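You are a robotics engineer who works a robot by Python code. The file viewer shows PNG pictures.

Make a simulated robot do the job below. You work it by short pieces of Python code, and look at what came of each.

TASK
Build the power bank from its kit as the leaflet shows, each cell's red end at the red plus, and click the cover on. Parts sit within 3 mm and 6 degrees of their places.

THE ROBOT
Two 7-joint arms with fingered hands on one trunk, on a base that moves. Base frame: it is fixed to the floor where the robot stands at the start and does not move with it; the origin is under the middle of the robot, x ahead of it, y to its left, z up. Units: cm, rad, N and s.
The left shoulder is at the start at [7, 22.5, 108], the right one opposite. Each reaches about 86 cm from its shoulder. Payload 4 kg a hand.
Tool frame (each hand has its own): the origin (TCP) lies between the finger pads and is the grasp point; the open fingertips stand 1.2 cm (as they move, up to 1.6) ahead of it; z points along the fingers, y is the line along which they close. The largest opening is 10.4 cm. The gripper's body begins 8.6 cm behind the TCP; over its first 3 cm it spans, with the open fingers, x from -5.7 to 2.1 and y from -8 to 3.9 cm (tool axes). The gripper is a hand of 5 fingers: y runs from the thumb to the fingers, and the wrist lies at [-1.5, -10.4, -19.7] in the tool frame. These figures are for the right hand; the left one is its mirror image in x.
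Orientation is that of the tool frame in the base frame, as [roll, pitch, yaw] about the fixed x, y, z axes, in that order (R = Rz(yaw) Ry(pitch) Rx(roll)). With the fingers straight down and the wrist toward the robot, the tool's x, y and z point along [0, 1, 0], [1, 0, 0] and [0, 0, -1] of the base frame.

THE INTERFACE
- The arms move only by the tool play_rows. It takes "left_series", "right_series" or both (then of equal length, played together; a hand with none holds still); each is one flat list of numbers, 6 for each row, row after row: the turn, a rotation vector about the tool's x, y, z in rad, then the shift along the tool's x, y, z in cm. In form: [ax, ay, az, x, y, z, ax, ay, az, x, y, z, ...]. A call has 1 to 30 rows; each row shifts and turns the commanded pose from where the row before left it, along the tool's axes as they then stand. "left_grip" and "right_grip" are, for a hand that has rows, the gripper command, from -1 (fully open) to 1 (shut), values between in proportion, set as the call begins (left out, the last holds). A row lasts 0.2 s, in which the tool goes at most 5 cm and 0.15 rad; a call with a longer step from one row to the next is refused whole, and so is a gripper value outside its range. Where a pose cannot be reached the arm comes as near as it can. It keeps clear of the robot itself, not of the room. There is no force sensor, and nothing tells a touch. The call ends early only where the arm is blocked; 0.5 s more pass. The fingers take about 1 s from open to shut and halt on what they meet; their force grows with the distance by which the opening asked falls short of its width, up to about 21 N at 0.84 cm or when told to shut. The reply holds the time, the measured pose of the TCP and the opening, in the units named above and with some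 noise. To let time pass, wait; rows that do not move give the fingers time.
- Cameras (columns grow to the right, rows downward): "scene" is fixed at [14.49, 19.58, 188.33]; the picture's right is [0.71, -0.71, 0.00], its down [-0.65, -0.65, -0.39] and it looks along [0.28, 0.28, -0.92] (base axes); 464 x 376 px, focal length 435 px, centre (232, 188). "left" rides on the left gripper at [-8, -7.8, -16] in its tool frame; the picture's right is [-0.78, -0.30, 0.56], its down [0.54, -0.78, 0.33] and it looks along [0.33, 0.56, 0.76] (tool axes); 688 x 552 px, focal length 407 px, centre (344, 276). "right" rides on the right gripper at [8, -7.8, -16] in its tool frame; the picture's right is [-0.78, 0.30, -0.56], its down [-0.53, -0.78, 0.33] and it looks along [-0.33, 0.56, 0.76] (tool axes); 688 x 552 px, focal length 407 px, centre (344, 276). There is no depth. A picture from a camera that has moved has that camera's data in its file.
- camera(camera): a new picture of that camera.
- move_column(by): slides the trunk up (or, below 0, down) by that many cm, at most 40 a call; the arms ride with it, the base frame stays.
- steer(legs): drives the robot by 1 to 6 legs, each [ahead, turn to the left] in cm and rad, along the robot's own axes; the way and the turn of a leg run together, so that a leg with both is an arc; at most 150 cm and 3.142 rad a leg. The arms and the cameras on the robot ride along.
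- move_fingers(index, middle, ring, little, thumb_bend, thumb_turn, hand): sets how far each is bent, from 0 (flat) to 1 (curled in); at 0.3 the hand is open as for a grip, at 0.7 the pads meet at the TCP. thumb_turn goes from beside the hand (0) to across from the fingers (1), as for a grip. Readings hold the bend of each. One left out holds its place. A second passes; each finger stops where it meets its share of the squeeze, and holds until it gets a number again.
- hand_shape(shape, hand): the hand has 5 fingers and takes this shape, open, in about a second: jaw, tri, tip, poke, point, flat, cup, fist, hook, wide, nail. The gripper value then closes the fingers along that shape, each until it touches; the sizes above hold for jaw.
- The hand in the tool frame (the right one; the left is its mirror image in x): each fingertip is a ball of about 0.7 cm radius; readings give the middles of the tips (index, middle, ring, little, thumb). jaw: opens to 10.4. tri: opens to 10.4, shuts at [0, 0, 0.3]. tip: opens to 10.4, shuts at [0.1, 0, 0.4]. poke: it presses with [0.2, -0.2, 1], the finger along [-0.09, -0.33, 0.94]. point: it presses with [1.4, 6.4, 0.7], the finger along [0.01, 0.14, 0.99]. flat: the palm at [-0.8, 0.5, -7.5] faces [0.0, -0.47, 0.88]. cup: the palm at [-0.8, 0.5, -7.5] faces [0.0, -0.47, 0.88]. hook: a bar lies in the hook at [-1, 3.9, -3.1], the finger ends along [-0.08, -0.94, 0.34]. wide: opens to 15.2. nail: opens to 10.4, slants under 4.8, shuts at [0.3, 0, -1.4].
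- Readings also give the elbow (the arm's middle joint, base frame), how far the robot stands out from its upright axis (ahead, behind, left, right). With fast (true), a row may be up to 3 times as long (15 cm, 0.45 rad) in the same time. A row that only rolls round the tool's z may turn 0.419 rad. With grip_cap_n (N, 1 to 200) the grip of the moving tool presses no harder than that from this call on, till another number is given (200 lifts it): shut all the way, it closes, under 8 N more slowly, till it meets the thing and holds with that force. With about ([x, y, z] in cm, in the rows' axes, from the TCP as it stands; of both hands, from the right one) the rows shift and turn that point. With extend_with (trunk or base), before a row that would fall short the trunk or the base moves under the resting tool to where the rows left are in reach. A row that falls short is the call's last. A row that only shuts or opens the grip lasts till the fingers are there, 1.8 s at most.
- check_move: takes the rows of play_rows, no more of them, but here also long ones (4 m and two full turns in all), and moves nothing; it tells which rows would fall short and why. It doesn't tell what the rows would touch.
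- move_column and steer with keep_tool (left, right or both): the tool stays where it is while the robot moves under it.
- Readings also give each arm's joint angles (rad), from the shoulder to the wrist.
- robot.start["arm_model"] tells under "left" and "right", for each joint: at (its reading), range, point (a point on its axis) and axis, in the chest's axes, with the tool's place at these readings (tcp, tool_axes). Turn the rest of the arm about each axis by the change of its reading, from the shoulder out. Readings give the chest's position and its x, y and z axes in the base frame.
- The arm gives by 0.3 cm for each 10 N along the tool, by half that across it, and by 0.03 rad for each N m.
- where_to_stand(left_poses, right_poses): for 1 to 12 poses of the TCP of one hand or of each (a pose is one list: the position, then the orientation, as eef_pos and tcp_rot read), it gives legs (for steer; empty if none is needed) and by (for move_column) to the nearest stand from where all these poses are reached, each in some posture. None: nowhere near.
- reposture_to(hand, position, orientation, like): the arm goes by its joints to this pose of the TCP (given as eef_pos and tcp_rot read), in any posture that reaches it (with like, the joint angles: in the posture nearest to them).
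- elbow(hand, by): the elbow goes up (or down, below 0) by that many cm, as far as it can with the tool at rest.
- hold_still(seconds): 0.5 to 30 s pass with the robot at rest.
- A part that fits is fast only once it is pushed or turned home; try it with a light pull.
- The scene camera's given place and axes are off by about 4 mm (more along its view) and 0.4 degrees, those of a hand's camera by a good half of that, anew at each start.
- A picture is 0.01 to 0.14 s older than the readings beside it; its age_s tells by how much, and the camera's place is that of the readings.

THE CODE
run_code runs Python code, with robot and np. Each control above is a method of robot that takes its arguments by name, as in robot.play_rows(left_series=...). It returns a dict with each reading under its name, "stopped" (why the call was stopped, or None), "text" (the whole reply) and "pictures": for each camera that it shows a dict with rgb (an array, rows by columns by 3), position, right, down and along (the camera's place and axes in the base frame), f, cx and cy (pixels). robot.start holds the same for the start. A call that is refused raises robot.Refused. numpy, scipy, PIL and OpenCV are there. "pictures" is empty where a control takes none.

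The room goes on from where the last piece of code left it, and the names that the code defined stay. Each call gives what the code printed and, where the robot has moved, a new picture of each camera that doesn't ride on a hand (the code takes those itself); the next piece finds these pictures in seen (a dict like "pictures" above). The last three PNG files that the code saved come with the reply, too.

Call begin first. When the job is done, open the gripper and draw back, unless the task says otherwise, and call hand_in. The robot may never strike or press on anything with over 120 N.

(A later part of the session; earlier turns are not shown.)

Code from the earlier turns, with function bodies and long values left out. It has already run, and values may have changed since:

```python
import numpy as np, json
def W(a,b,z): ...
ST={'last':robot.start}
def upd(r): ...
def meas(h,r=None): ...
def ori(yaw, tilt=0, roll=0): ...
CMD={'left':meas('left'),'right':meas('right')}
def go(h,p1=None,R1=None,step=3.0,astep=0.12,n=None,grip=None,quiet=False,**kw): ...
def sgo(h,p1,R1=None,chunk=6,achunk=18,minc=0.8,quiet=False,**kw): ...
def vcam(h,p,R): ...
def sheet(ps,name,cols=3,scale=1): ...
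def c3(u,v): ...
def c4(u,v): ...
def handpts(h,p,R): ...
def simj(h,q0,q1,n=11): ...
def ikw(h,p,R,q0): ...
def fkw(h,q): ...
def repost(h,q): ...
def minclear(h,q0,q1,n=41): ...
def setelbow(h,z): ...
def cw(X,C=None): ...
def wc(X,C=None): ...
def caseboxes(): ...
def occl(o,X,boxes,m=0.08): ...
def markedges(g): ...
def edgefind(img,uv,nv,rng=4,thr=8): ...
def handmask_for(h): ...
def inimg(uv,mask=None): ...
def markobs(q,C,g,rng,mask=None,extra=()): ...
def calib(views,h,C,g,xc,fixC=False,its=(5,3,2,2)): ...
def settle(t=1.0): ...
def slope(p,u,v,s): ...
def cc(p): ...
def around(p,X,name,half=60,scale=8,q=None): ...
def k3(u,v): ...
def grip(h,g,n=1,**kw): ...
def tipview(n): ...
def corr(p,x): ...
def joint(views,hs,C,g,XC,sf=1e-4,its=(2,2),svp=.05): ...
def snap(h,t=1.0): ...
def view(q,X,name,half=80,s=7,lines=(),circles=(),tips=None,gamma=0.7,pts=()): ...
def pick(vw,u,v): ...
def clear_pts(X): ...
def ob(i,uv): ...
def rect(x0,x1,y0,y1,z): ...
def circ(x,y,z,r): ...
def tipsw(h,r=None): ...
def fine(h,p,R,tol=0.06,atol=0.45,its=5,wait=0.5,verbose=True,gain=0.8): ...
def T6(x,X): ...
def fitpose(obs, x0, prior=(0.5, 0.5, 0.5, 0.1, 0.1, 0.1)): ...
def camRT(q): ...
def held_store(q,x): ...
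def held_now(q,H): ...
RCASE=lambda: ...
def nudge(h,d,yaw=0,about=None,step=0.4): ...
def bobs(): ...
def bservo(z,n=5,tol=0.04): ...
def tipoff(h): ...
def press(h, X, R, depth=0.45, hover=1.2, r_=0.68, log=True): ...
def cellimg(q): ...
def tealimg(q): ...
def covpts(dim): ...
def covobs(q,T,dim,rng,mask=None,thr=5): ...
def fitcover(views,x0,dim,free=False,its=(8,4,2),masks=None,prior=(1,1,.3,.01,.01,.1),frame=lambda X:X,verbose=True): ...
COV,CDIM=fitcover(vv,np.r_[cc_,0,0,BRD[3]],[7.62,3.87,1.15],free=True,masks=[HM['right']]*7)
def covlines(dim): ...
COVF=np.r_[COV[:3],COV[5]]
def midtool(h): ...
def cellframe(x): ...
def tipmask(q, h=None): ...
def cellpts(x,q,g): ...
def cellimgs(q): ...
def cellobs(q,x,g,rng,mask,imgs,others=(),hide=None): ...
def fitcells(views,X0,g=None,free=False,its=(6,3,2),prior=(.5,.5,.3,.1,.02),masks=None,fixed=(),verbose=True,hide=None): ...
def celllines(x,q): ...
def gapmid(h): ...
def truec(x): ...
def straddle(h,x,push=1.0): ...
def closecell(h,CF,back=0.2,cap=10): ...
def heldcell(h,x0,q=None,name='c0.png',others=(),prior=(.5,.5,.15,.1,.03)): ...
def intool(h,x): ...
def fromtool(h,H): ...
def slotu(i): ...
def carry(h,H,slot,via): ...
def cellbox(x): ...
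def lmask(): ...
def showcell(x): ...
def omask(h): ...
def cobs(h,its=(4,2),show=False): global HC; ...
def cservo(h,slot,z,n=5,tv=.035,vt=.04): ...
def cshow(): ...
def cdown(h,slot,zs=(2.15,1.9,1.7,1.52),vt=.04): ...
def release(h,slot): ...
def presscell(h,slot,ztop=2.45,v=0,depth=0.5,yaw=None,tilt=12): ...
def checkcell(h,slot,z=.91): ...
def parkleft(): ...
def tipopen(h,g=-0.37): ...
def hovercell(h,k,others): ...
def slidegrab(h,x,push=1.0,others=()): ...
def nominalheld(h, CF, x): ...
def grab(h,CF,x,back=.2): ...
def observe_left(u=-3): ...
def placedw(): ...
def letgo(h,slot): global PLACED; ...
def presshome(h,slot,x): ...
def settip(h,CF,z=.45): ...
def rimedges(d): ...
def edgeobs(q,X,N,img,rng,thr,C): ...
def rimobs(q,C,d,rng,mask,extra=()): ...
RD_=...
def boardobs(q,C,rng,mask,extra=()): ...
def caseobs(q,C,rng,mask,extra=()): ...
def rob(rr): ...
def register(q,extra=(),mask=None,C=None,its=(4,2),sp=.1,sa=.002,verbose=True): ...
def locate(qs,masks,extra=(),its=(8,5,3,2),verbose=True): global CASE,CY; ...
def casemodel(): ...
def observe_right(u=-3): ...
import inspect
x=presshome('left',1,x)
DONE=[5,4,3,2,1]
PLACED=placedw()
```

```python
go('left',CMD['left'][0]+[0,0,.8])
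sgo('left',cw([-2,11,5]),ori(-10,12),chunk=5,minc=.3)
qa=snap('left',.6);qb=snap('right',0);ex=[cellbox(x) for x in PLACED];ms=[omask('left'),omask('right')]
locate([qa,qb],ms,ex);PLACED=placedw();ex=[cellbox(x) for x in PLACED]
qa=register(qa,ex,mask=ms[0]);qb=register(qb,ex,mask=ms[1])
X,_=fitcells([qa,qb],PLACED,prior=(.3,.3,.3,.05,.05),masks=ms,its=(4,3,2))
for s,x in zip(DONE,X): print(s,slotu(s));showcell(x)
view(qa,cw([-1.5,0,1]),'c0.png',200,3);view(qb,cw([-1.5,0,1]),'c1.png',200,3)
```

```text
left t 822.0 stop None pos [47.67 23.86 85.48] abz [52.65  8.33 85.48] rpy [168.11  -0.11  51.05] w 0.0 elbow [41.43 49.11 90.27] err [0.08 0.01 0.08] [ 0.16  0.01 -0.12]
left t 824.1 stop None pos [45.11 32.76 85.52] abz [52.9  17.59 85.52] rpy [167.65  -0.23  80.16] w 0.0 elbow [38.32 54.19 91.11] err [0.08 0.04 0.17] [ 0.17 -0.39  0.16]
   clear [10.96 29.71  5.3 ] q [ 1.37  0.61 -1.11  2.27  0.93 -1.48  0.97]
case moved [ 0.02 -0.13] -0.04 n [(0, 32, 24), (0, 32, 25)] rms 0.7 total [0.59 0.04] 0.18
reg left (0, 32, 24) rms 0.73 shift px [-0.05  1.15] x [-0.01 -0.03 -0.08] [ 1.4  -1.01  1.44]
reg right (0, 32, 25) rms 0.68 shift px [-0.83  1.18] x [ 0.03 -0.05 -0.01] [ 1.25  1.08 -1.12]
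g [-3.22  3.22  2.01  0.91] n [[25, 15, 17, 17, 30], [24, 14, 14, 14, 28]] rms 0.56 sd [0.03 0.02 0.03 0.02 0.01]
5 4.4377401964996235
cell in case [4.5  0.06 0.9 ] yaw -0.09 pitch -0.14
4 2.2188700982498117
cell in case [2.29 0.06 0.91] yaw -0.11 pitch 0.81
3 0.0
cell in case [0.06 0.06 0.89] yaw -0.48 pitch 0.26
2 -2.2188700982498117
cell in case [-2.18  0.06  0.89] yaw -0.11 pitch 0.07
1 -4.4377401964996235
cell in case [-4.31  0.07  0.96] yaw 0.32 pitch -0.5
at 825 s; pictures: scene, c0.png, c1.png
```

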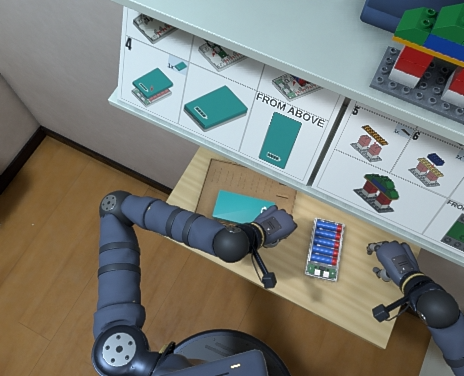

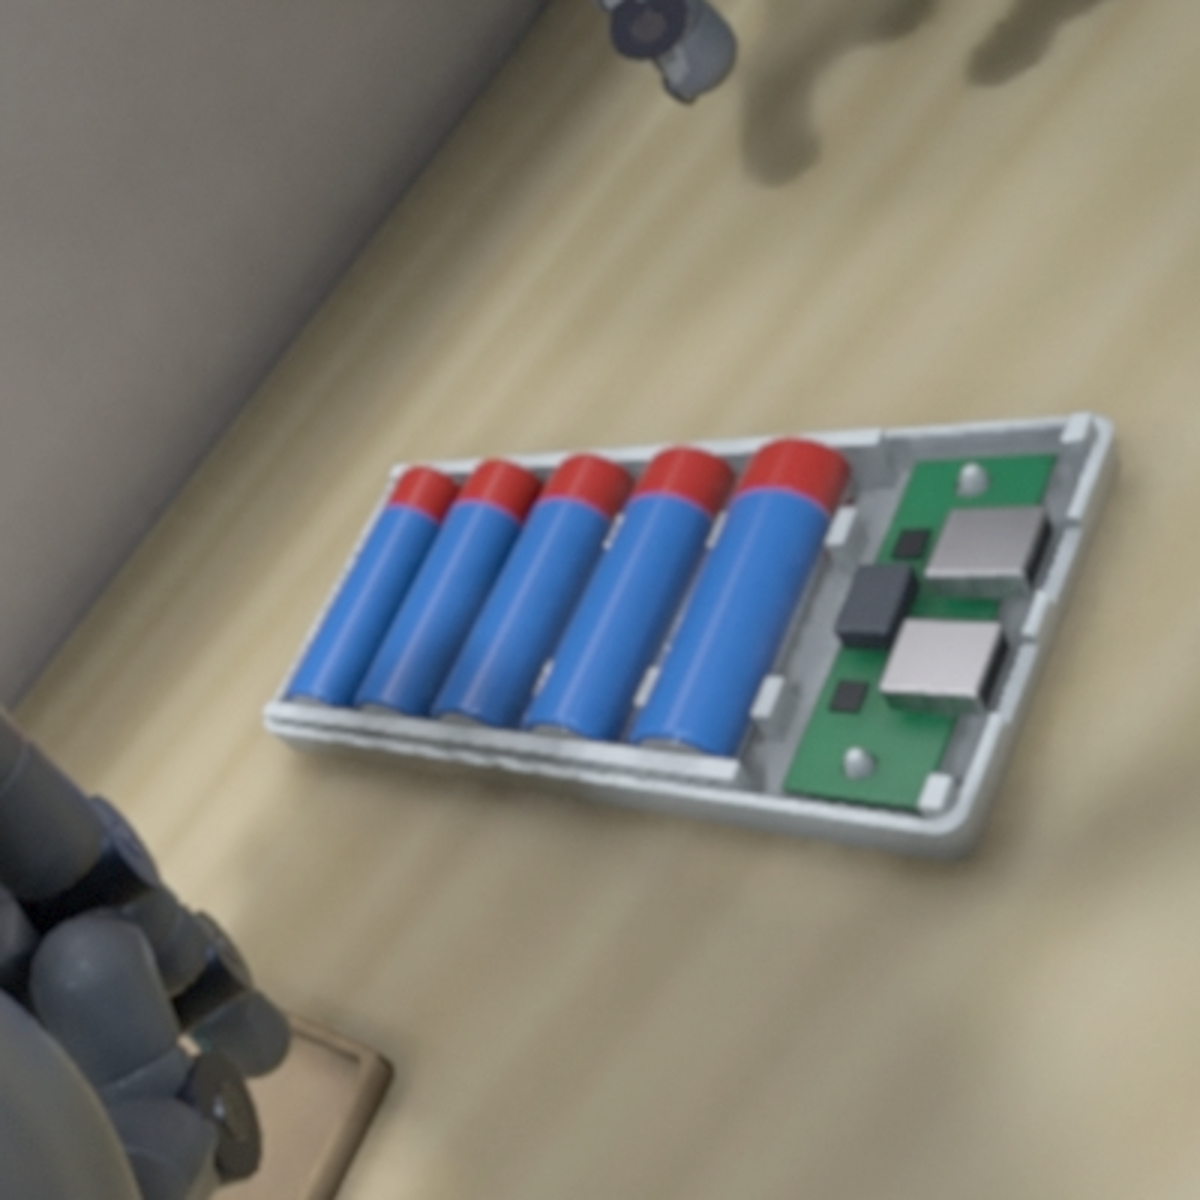

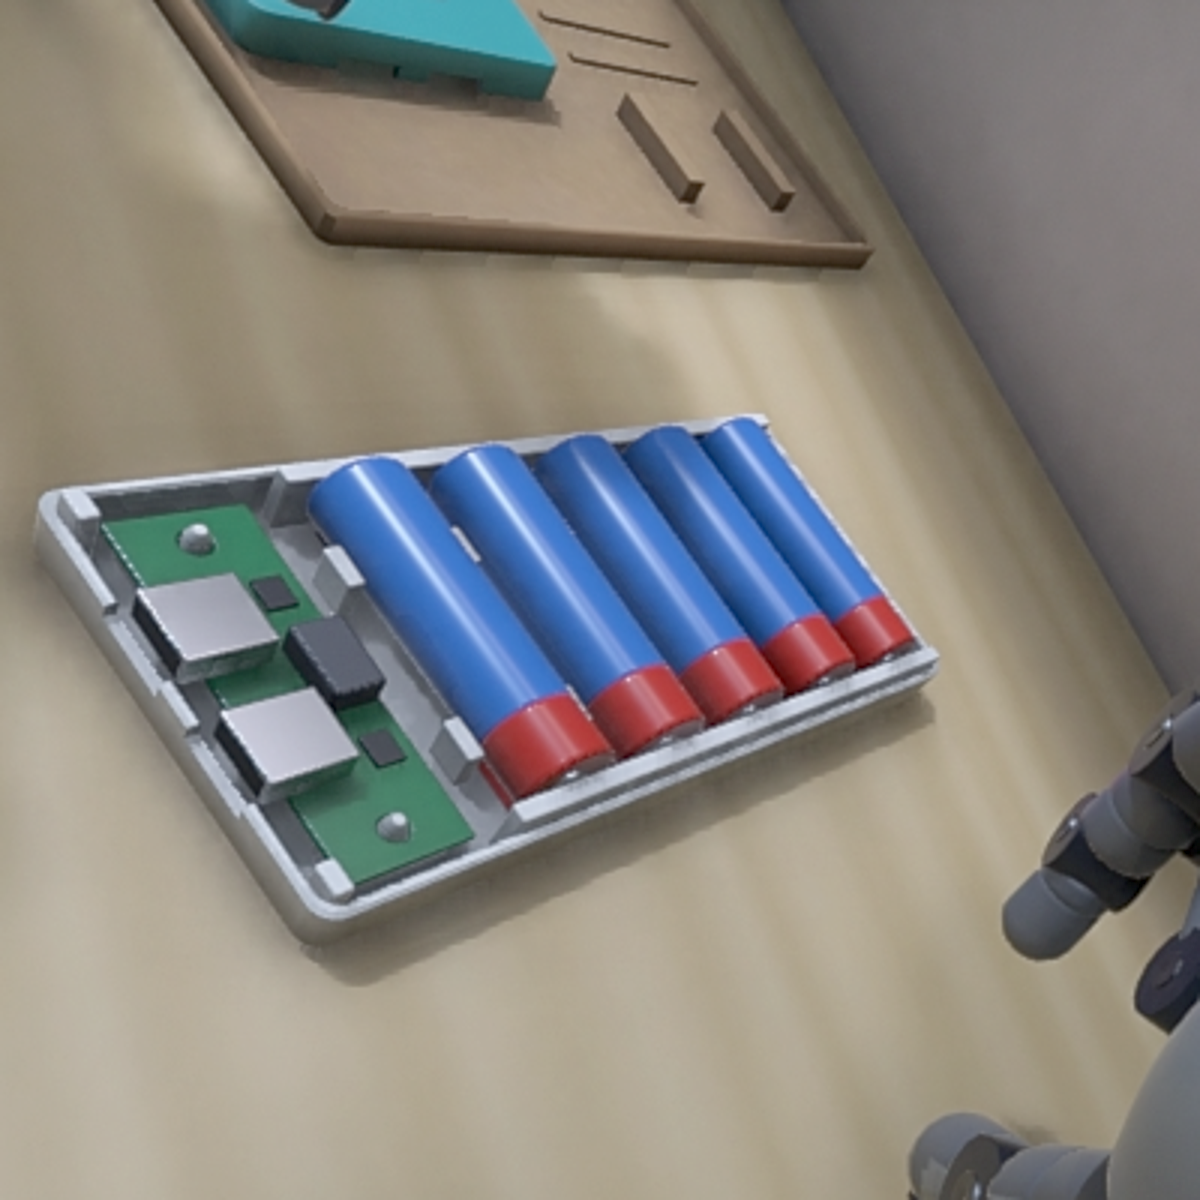

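```python
presscell('left',1,ztop=1.9,v=-0.2,depth=.75)
sgo('left',cw([-2,11,5]),ori(-10,12),chunk=5,minc=.3)
def allcells():
    global PLACED
    qa=snap('left',.6);qb=snap('right',0);ex=[cellbox(x) for x in PLACED];ms=[omask('left'),omask('right')]
    locate([qa,qb],ms,ex);PLACED=placedw();ex=[cellbox(x) for x in PLACED]
    qa=register(qa,ex,mask=ms[0]);qb=register(qb,ex,mask=ms[1])
    X,_=fitcells([qa,qb],PLACED,prior=(.3,.3,.3,.05,.05),masks=ms,its=(4,3,2))
    for s,x in zip(DONE,X): print(s,slotu(s));showcell(x)
    view(qa,cw([-2.5,0,1]),'c0.png',130,5);view(qb,cw([-2.5,0,1]),'c1.png',130,5)
    return qa,qb
qa,qb=allcells()
```

```text
cmd 1.90 tip [-4.37 -0.24  2.  ] give 0.10
cmd 1.70 tip [-4.31 -0.23  1.87] give 0.15
cmd 1.50 tip [-4.53 -0.22  1.77] give 0.22
cmd 1.30 tip [-4.5  -0.21  1.65] give 0.37
cmd 1.10 tip [-4.48 -0.28  1.59] give 0.58
left t 841.0 stop None pos [45.02 32.74 85.37] abz [52.81 17.59 85.37] rpy [168.05  -0.11  80.21] w 0.0 elbow [38.62 54.31 91.33] err [-0.1   0.12  0.02] [0.12 0.03 0.21]
   clear [10.86 29.58  5.45] q [ 1.39  0.61 -1.12  2.26  0.95 -1.48  0.98]
case moved [ 0.09 -0.14] 0.61 n [(0, 32, 24), (0, 32, 25)] rms 0.72 total [ 0.74 -0.03] 0.79
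reg left (0, 32, 24) rms 0.75 shift px [-0.85  1.32] x [ 0.02 -0.04 -0.1 ] [ 1.19 -0.63  1.41]
reg right (0, 32, 25) rms 0.68 shift px [-1.32  1.64] x [ 0.04 -0.07  0.01] [ 1.35  1.3  -0.82]
g [-3.22  3.22  2.01  0.91] n [[26, 15, 17, 17, 28], [24, 14, 14, 15, 28]] rms 0.52 sd [0.03 0.02 0.03 0.02 0.01]
5 4.4377401964996235
cell in case [4.5  0.06 0.9 ] yaw -0.08 pitch -0.08
4 2.2188700982498117
cell in case [2.28 0.06 0.92] yaw 0.21 pitch 0.75
3 0.0
cell in case [0.05 0.06 0.89] yaw -0.43 pitch 0.16
2 -2.2188700982498117
cell in case [-2.18  0.06  0.89] yaw -0.04 pitch 0.11
1 -4.4377401964996235
cell in case [-4.34  0.06  0.94] yaw 0.2 pitch -0.57
at 842 s; pictures: scene, c0.png, c1.png
```

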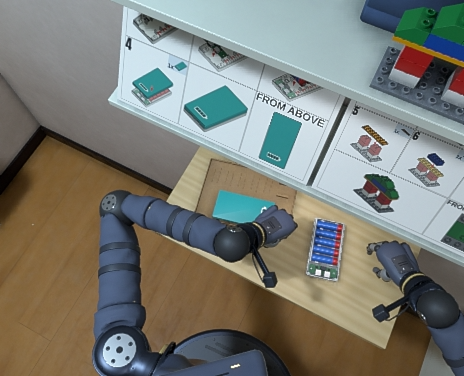

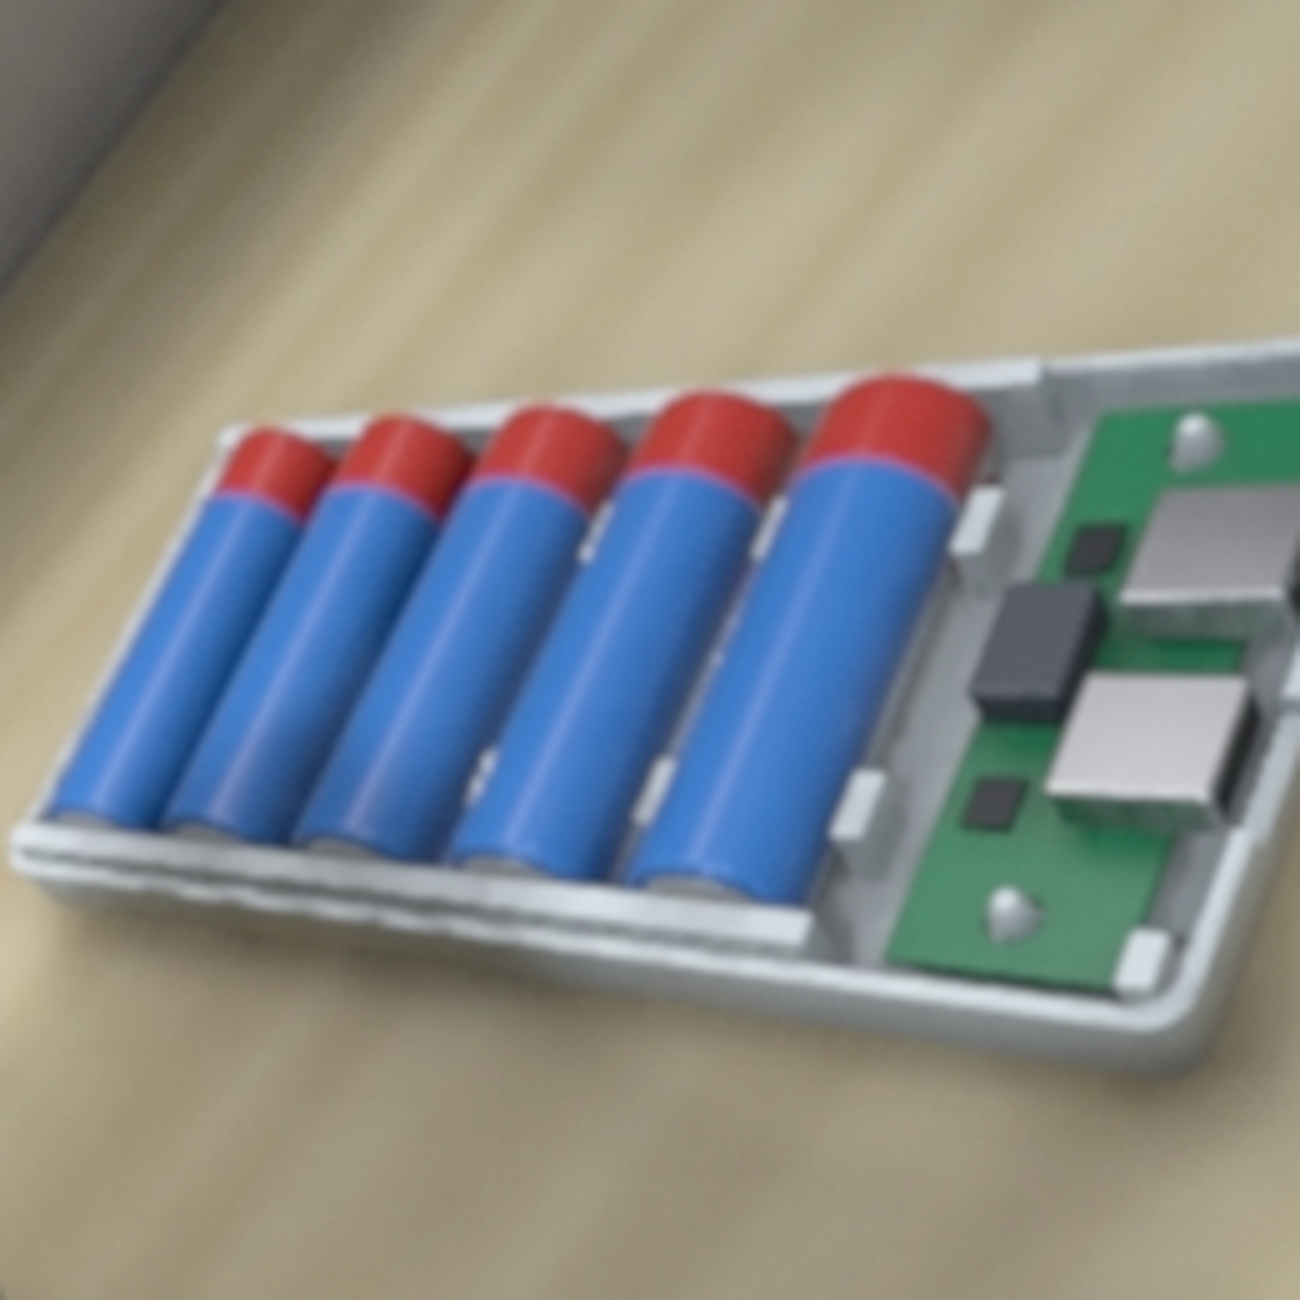

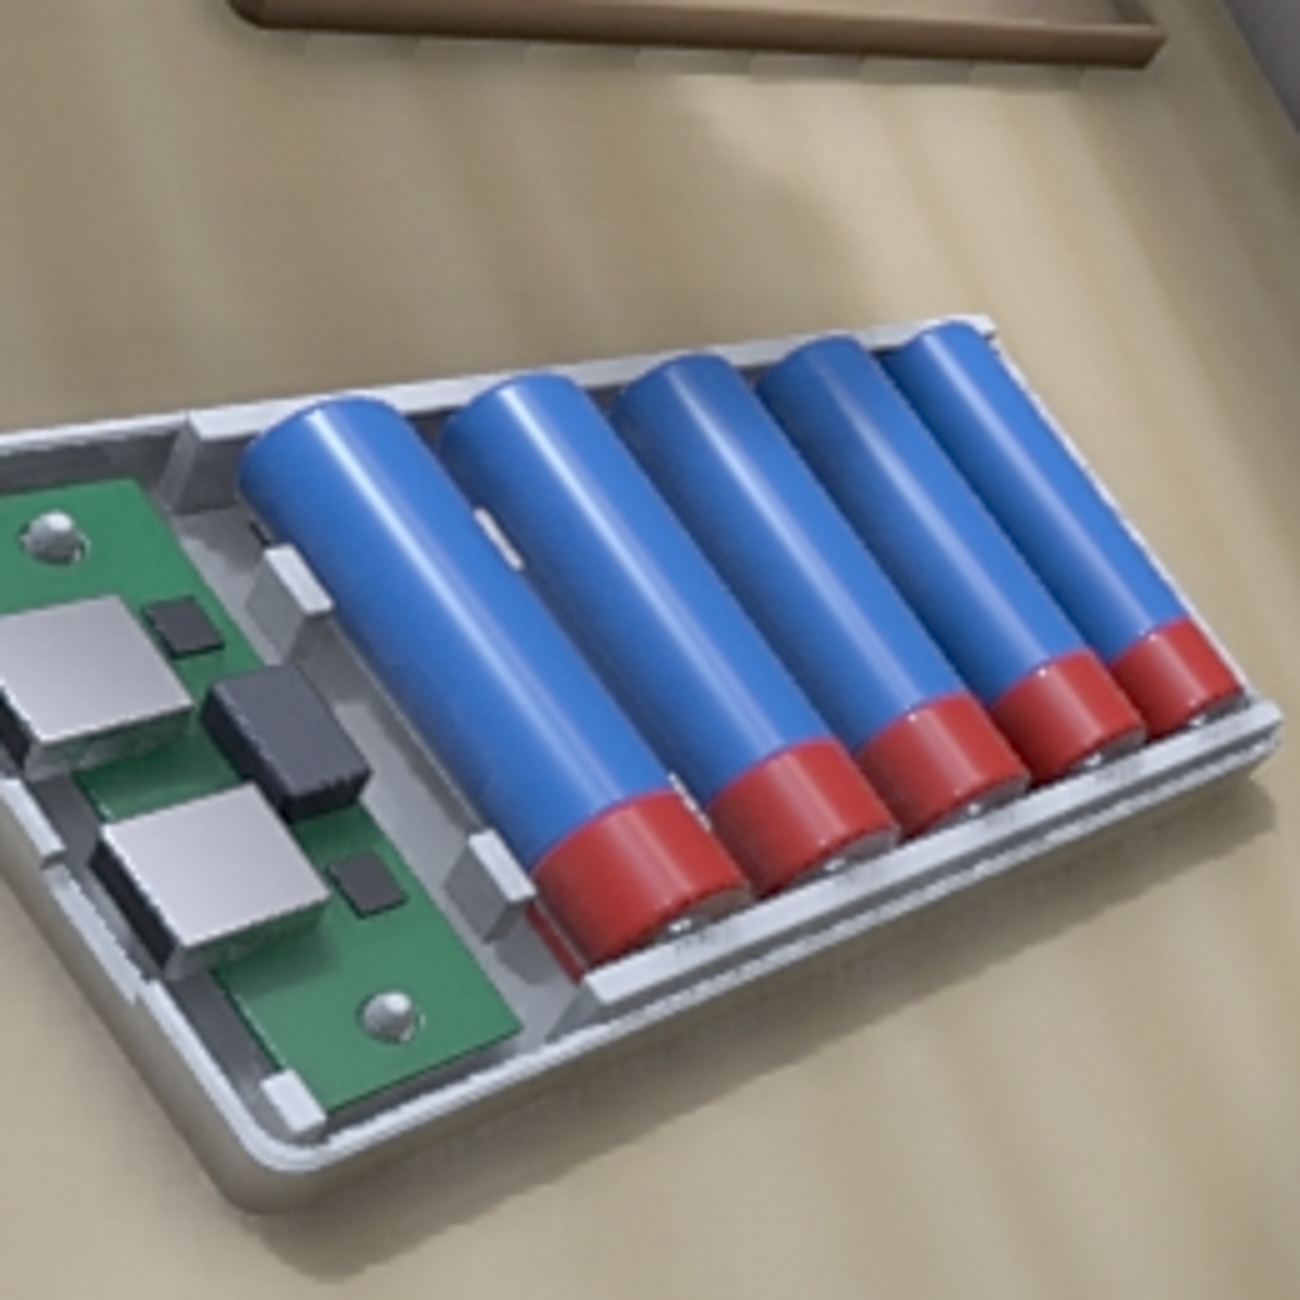

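```python
sgo('left',cw([0,0,4.6],COVF)+W(0,-1,0)-W(0,0,0),ori(25,3),chunk=5,minc=.3)
r=upd(robot.hand_shape(shape='tri',hand='left'));r=settle(.6);print(r['left_width'],np.array(r['left_fingertips']))
r=grip('left',-0.75,grip_cap_n=10);r=settle(.7);print(r['left_width'],np.array(r['left_fingertips']))
sgo('left',cw([0,0,3.9],COVF),ori(31,0),chunk=5,minc=.3)
qa=snap('left',.6);qb=snap('right',0)
x,_=fitcover([qa,qb],COV,CDIM,masks=[tipmask(qa),omask('right')])
L=[T6(x,l) for l in covlines(CDIM)]
view(qa,x[:3],'c0.png',250,2,lines=L,tips='left');view(qb,x[:3],'c1.png',120,5,lines=L)
```

```text
left t 844.1 stop None pos [44.54 44.29 85.15] abz [55.85 28.75 85.15] rpy [177.27  -0.11 115.22] w 0.0 elbow [37.06 56.74 92.33] err [0.18 0.   0.03] [-0.01  0.3   0.22]
   clear [ 6.92 26.13  8.3 ] q [ 1.42  0.69 -1.1   2.16  0.96 -1.82  1.29]
9.7 [[-0.89  5.77  0.27]
 [ 0.92  5.97  0.39]
 [ 2.51 -0.73 -5.51]
 [ 3.59 -0.94 -6.2 ]
 [ 0.08 -5.96  0.2 ]]
9.38 [[-0.89  5.36  0.36]
 [ 0.95  5.25  0.39]
 [ 2.49 -0.71 -5.52]
 [ 3.64 -0.82 -6.23]
 [-0.02 -5.36  0.3 ]]
left t 848.3 stop None pos [44.21 45.12 84.48] abz [55.78 29.64 84.48] rpy [179.97  -0.11 121.12] w 9.35 elbow [36.88 56.62 94.35] err [ 0.15 -0.12  0.06] [0.12 0.03 0.12]
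   clear [ 6.28 25.1   9.37] q [ 1.48  0.71 -1.18  2.13  1.02 -1.83  1.39]
cover [44.19 45.51 80.23] [ -0.08   1.14 121.06] dim [7.51 3.86 1.19] n [35, 12] rms 0.61 sd [0.02 0.02 0.04] [0.45 0.3  0.19] []
at 849 s; pictures: scene, c0.png, c1.png
```

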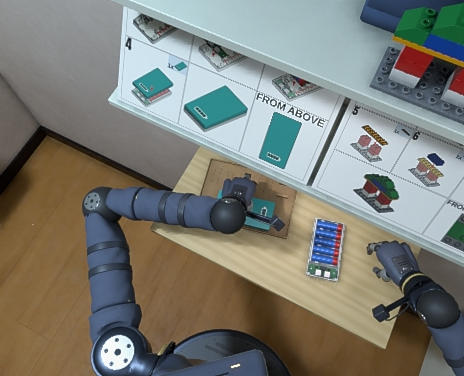

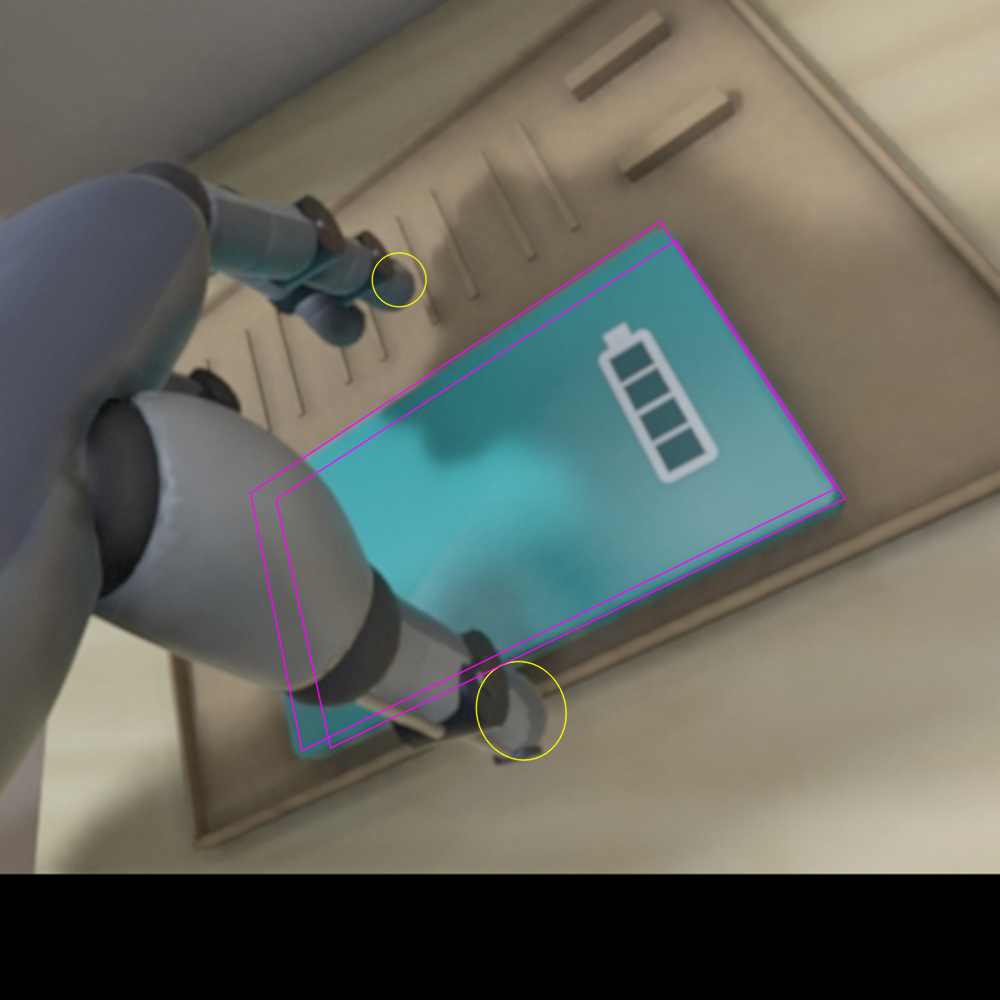

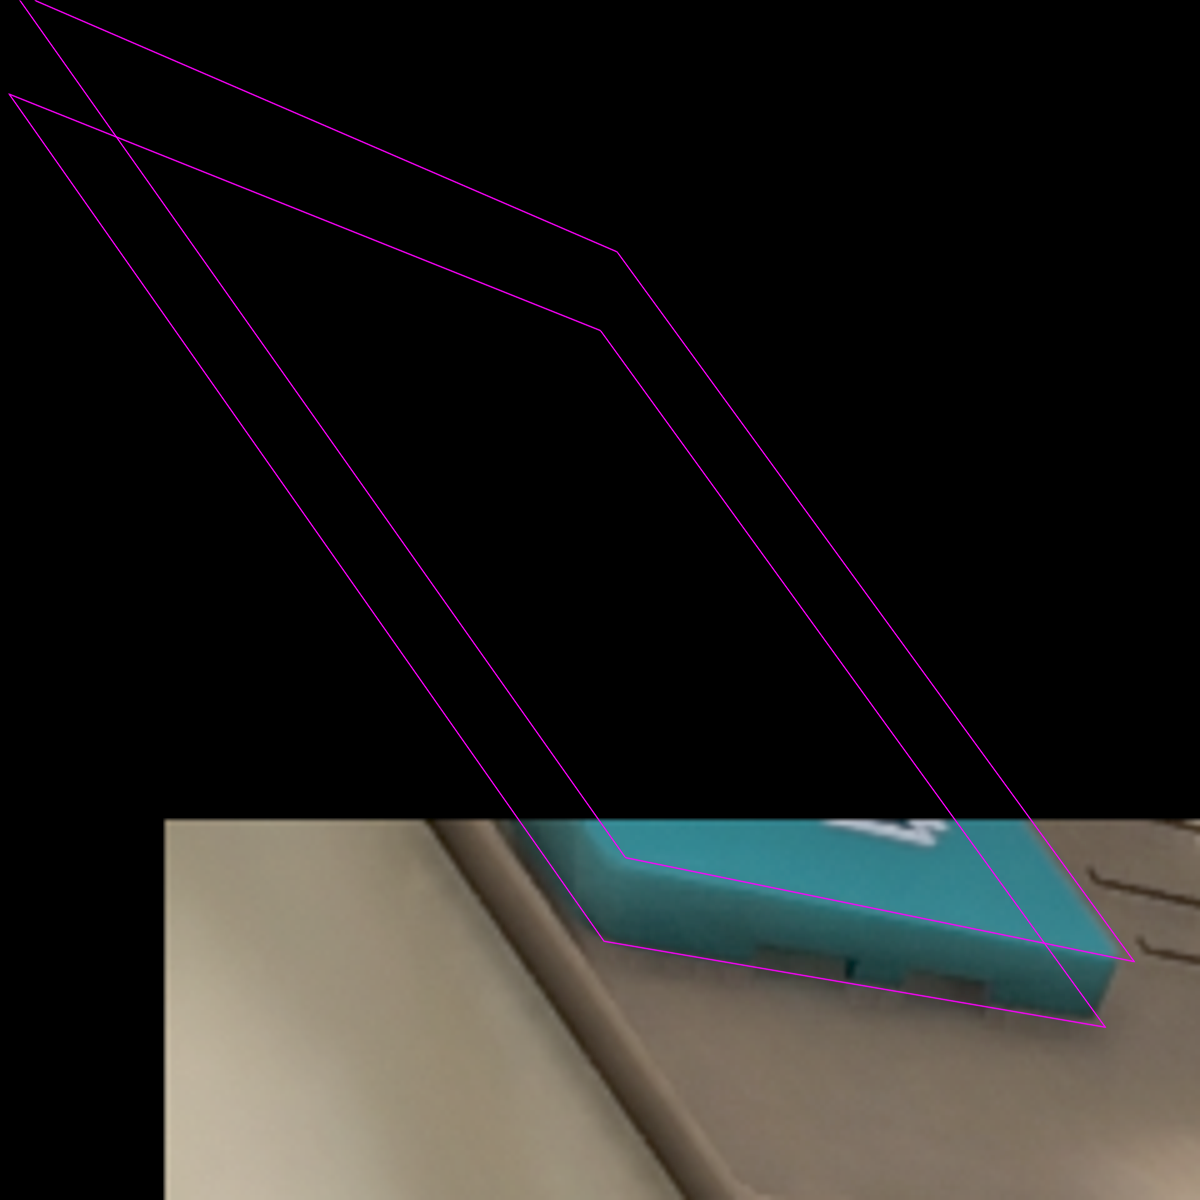

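```python
m=tipmask(qa).copy()
x,dim=fitcover([qa],COV,[7.56,3.88,1.19],masks=[m],prior=(1,1,.001,.0001,.0001,.1),its=(10,5,3))
x2,dim2=fitcover([qa],x,[7.56,3.88,1.19],masks=[m],prior=(1,1,.3,.0001,.0001,.1),its=(5,3))
L=[T6(x,l) for l in covlines(dim)]
F=np.r_[x[:3],x[5]]
for yy in (4.5,4.8): L.append((cw(np.array([[-9,yy,.28],[9,yy,.28]]),F),(0,255,255)))
L.append((cw(np.array([[-9,-6.1,.0],[9,-6.1,.0]]),F),(0,255,255)))
view(qa,cw([-3,0,1],F),'c0.png',180,4,lines=L,tips='left')
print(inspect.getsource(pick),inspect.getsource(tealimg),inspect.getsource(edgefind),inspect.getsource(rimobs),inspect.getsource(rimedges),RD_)
```

```text
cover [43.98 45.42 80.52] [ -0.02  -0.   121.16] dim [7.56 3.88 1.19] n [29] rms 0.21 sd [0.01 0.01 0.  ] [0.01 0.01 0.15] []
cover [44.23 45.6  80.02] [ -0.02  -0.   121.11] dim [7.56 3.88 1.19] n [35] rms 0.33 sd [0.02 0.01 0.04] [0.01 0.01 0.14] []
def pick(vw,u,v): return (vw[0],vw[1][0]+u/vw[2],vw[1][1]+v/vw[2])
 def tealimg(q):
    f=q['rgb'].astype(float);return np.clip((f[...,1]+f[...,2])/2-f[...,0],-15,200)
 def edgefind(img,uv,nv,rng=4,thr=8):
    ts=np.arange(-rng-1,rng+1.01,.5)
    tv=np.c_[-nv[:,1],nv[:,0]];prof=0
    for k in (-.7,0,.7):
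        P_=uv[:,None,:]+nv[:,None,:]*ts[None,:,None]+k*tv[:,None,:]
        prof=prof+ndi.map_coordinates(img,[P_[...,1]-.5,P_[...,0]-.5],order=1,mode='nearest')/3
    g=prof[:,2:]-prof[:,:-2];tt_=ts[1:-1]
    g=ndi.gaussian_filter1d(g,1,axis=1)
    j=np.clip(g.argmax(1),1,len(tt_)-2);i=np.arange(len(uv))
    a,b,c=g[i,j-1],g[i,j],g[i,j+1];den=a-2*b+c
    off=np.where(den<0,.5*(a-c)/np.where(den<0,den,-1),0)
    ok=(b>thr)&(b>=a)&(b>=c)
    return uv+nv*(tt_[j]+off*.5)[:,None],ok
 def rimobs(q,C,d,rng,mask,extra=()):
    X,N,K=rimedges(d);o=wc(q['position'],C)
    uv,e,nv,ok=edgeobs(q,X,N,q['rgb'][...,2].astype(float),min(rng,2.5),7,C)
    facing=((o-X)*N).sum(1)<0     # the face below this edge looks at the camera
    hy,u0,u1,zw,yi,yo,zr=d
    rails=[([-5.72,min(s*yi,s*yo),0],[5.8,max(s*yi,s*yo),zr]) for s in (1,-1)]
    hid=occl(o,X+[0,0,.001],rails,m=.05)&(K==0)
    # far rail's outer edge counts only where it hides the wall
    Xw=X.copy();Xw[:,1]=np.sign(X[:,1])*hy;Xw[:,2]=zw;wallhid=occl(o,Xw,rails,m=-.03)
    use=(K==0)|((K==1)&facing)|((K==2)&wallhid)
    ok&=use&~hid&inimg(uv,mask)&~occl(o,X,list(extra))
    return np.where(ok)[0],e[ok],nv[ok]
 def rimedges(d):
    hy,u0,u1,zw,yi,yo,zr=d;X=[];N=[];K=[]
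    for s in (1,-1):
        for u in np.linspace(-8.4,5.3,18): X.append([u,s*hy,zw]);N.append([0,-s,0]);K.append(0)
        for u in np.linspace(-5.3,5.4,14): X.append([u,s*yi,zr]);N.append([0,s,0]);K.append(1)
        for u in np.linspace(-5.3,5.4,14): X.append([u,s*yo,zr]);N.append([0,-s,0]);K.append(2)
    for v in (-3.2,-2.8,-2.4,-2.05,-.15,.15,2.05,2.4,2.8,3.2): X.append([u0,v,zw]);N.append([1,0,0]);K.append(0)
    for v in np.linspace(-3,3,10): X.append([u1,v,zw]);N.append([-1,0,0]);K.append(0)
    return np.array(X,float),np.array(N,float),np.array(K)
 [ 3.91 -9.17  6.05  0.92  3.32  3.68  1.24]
at 849 s; pictures: c0.png
```

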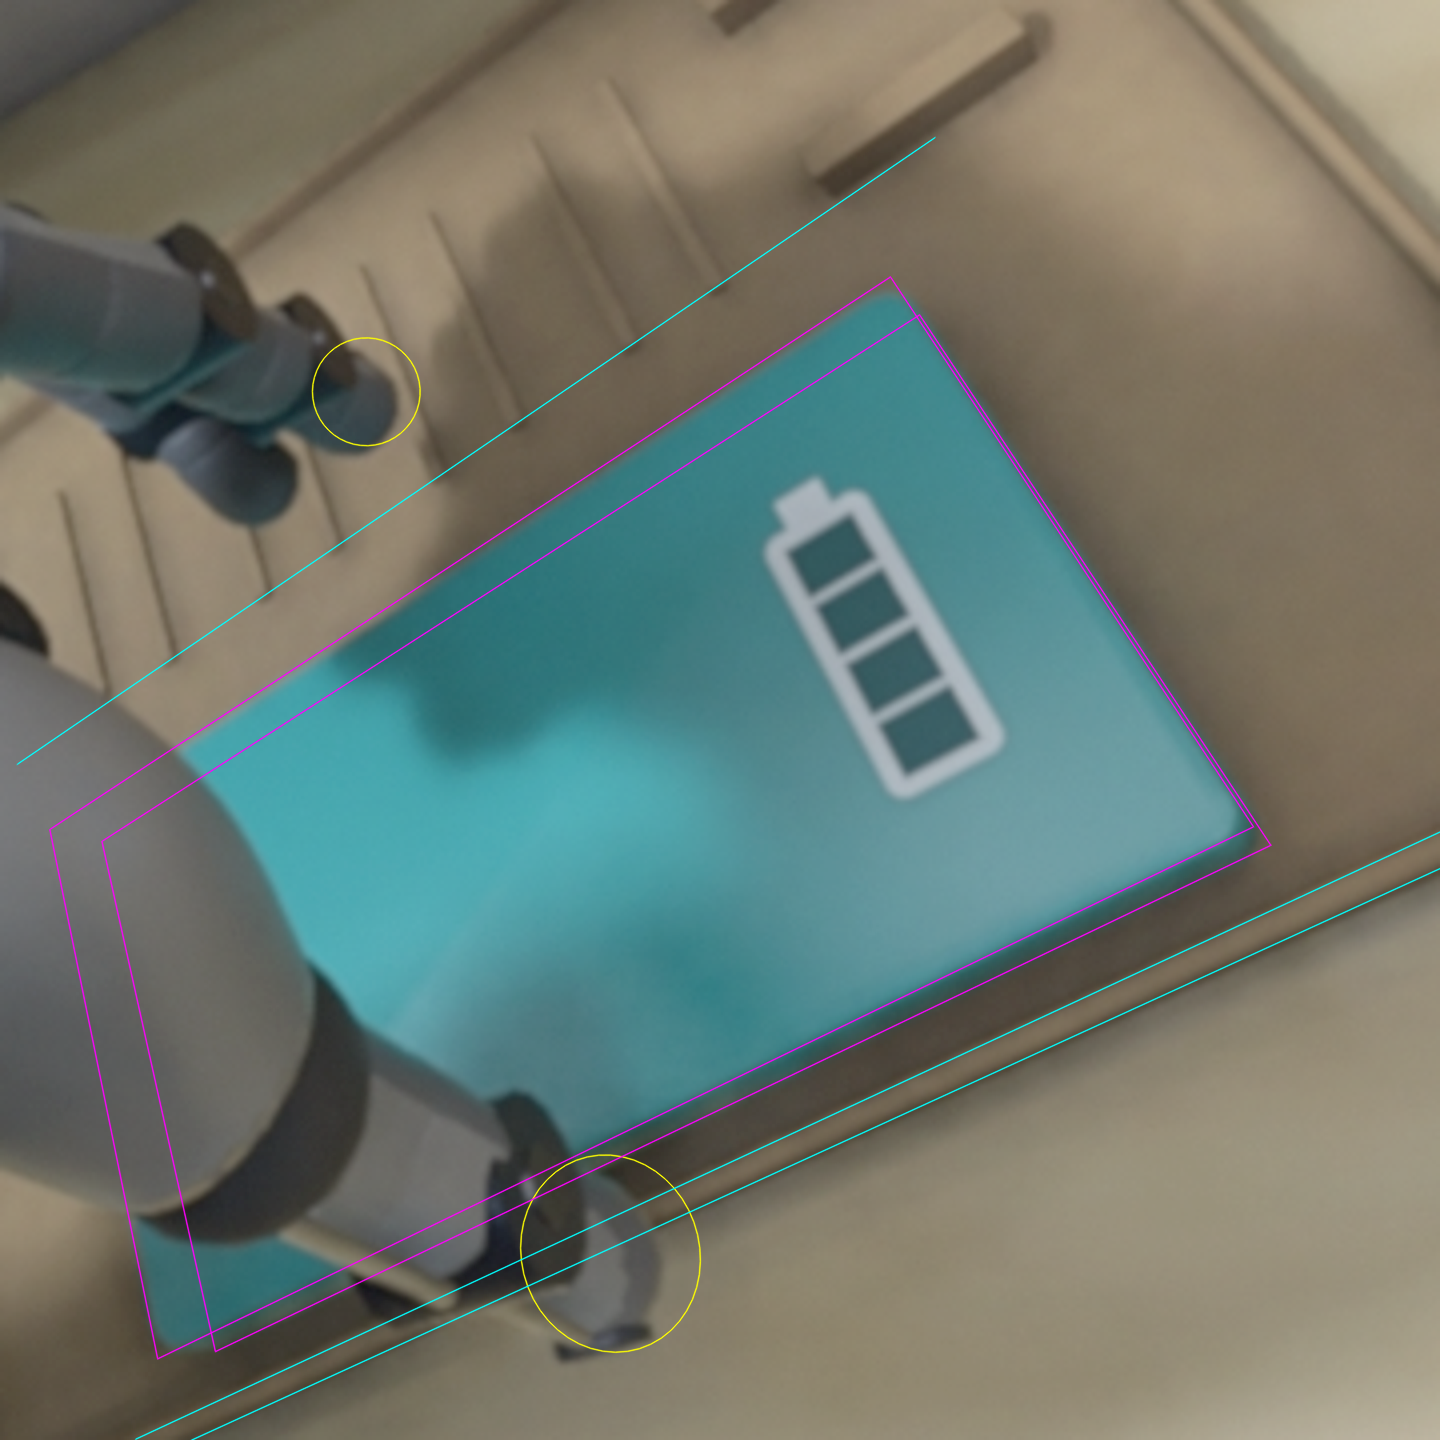

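```python
COVF=np.r_[(x[:2]*2+COV[:2])/3,80.52,np.radians(121.1)]
r=grip('left',-0.65,grip_cap_n=10);r=settle(.7);print(r['left_width'],np.array(r['left_fingertips']))
def T3(h='left',n=3):
    A=[]
    for i in range(n):
        r=settle(.5) if i else ST['last'];p,R=meas(h,r);A.append(p+np.array(r[h+'_fingertips'])[[0,1,4]]@R.T)
    return np.mean(A,0)
TT=np.mean([np.array(settle(.5)['left_fingertips']) for i in range(4)],0);print(TT)
R=ori(np.degrees(COVF[3])-90)
PT=lambda y,z: cw([0,y,z],COVF)-R@TT[4]
fine('left',PT(5.0,2.2),R,its=3,tol=.07);print(wc(T3(),COVF))
fine('left',PT(5.0,1.35),R,its=3,tol=.07);print(wc(T3(),COVF))
q=snap('left',0);view(q,cw([-1,0,1],COVF),'c0.png',220,3,tips='left',lines=[cw(l,COVF) for l in covlines(dim)])
```

```text
8.59 [[-0.85  5.02  0.42]
 [ 0.85  4.98  0.35]
 [ 2.55 -0.62 -5.59]
 [ 3.68 -0.88 -6.18]
 [ 0.01 -5.11  0.33]]
[[-0.85  5.02  0.42]
 [ 0.85  4.98  0.35]
 [ 2.55 -0.62 -5.59]
 [ 3.68 -0.88 -6.18]
 [ 0.01 -5.11  0.33]]
fine left 1 err [ 0.01 -0.07 -0.01] [0.12 0.03 0.02]
[[-0.92 -5.1   2.11]
 [ 0.78 -5.06  2.18]
 [-0.06  5.03  2.19]]
fine left 3 err [-0.13 -0.13  0.13] [0.12 0.03 0.02]
[[-0.9  -4.95  1.39]
 [ 0.8  -4.91  1.46]
 [-0.05  5.18  1.47]]
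at 862 s; pictures: scene, c0.png
```

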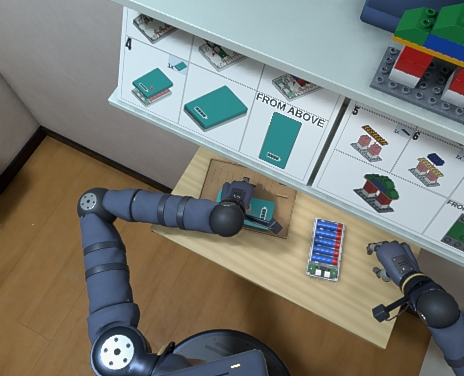

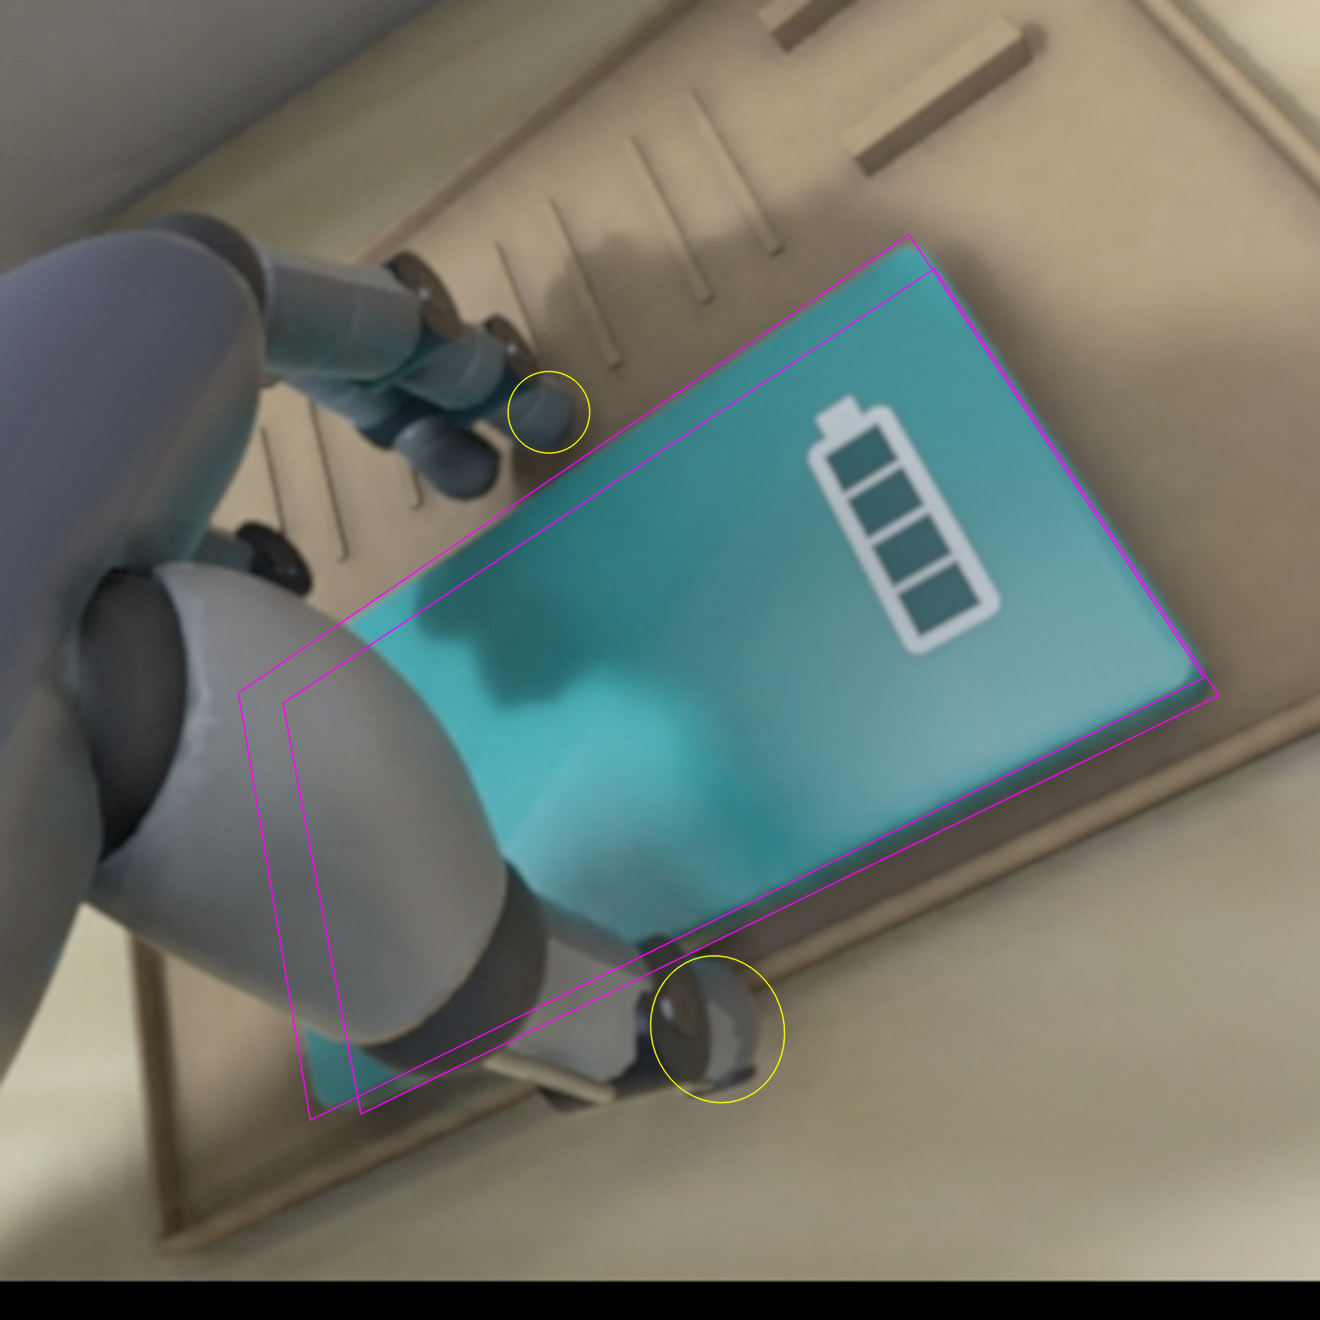

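```python
for y,z in [(4.6,1.22),(4.2,1.2),(3.9,1.1),(3.65,1.0)]:
    go('left',PT(y,z),R,step=.2,quiet=True);settle(.5);print(wc(T3(n=1),COVF)[2])
q=snap('left',0)
x0=np.r_[cw([0,-1,0],COVF),0,0,COVF[3]]
x,_=fitcover([q],x0,dim,masks=[tipmask(q)],prior=(1,1,.001,.0001,.0001,.1),its=(12,5,3));print(wc(x[:3],COVF))
view(q,cw([-1,-1,1],COVF),'c0.png',220,3,tips='left',lines=[T6(x,l) for l in covlines(dim)]+L[2:4])
```

```text
[-0.02  4.7   1.32]
[0.15 4.33 1.42]
[-0.    4.22  1.2 ]
[0.08 4.02 1.14]
cover [44.98 45.88 80.52] [ -0.    -0.   120.69] dim [7.56 3.88 1.19] n [21] rms 0.33 sd [0.01 0.01 0.  ] [0.01 0.01 0.11] []
[-0.06 -1.1  -0.  ]
at 867 s; pictures: scene, c0.png
```

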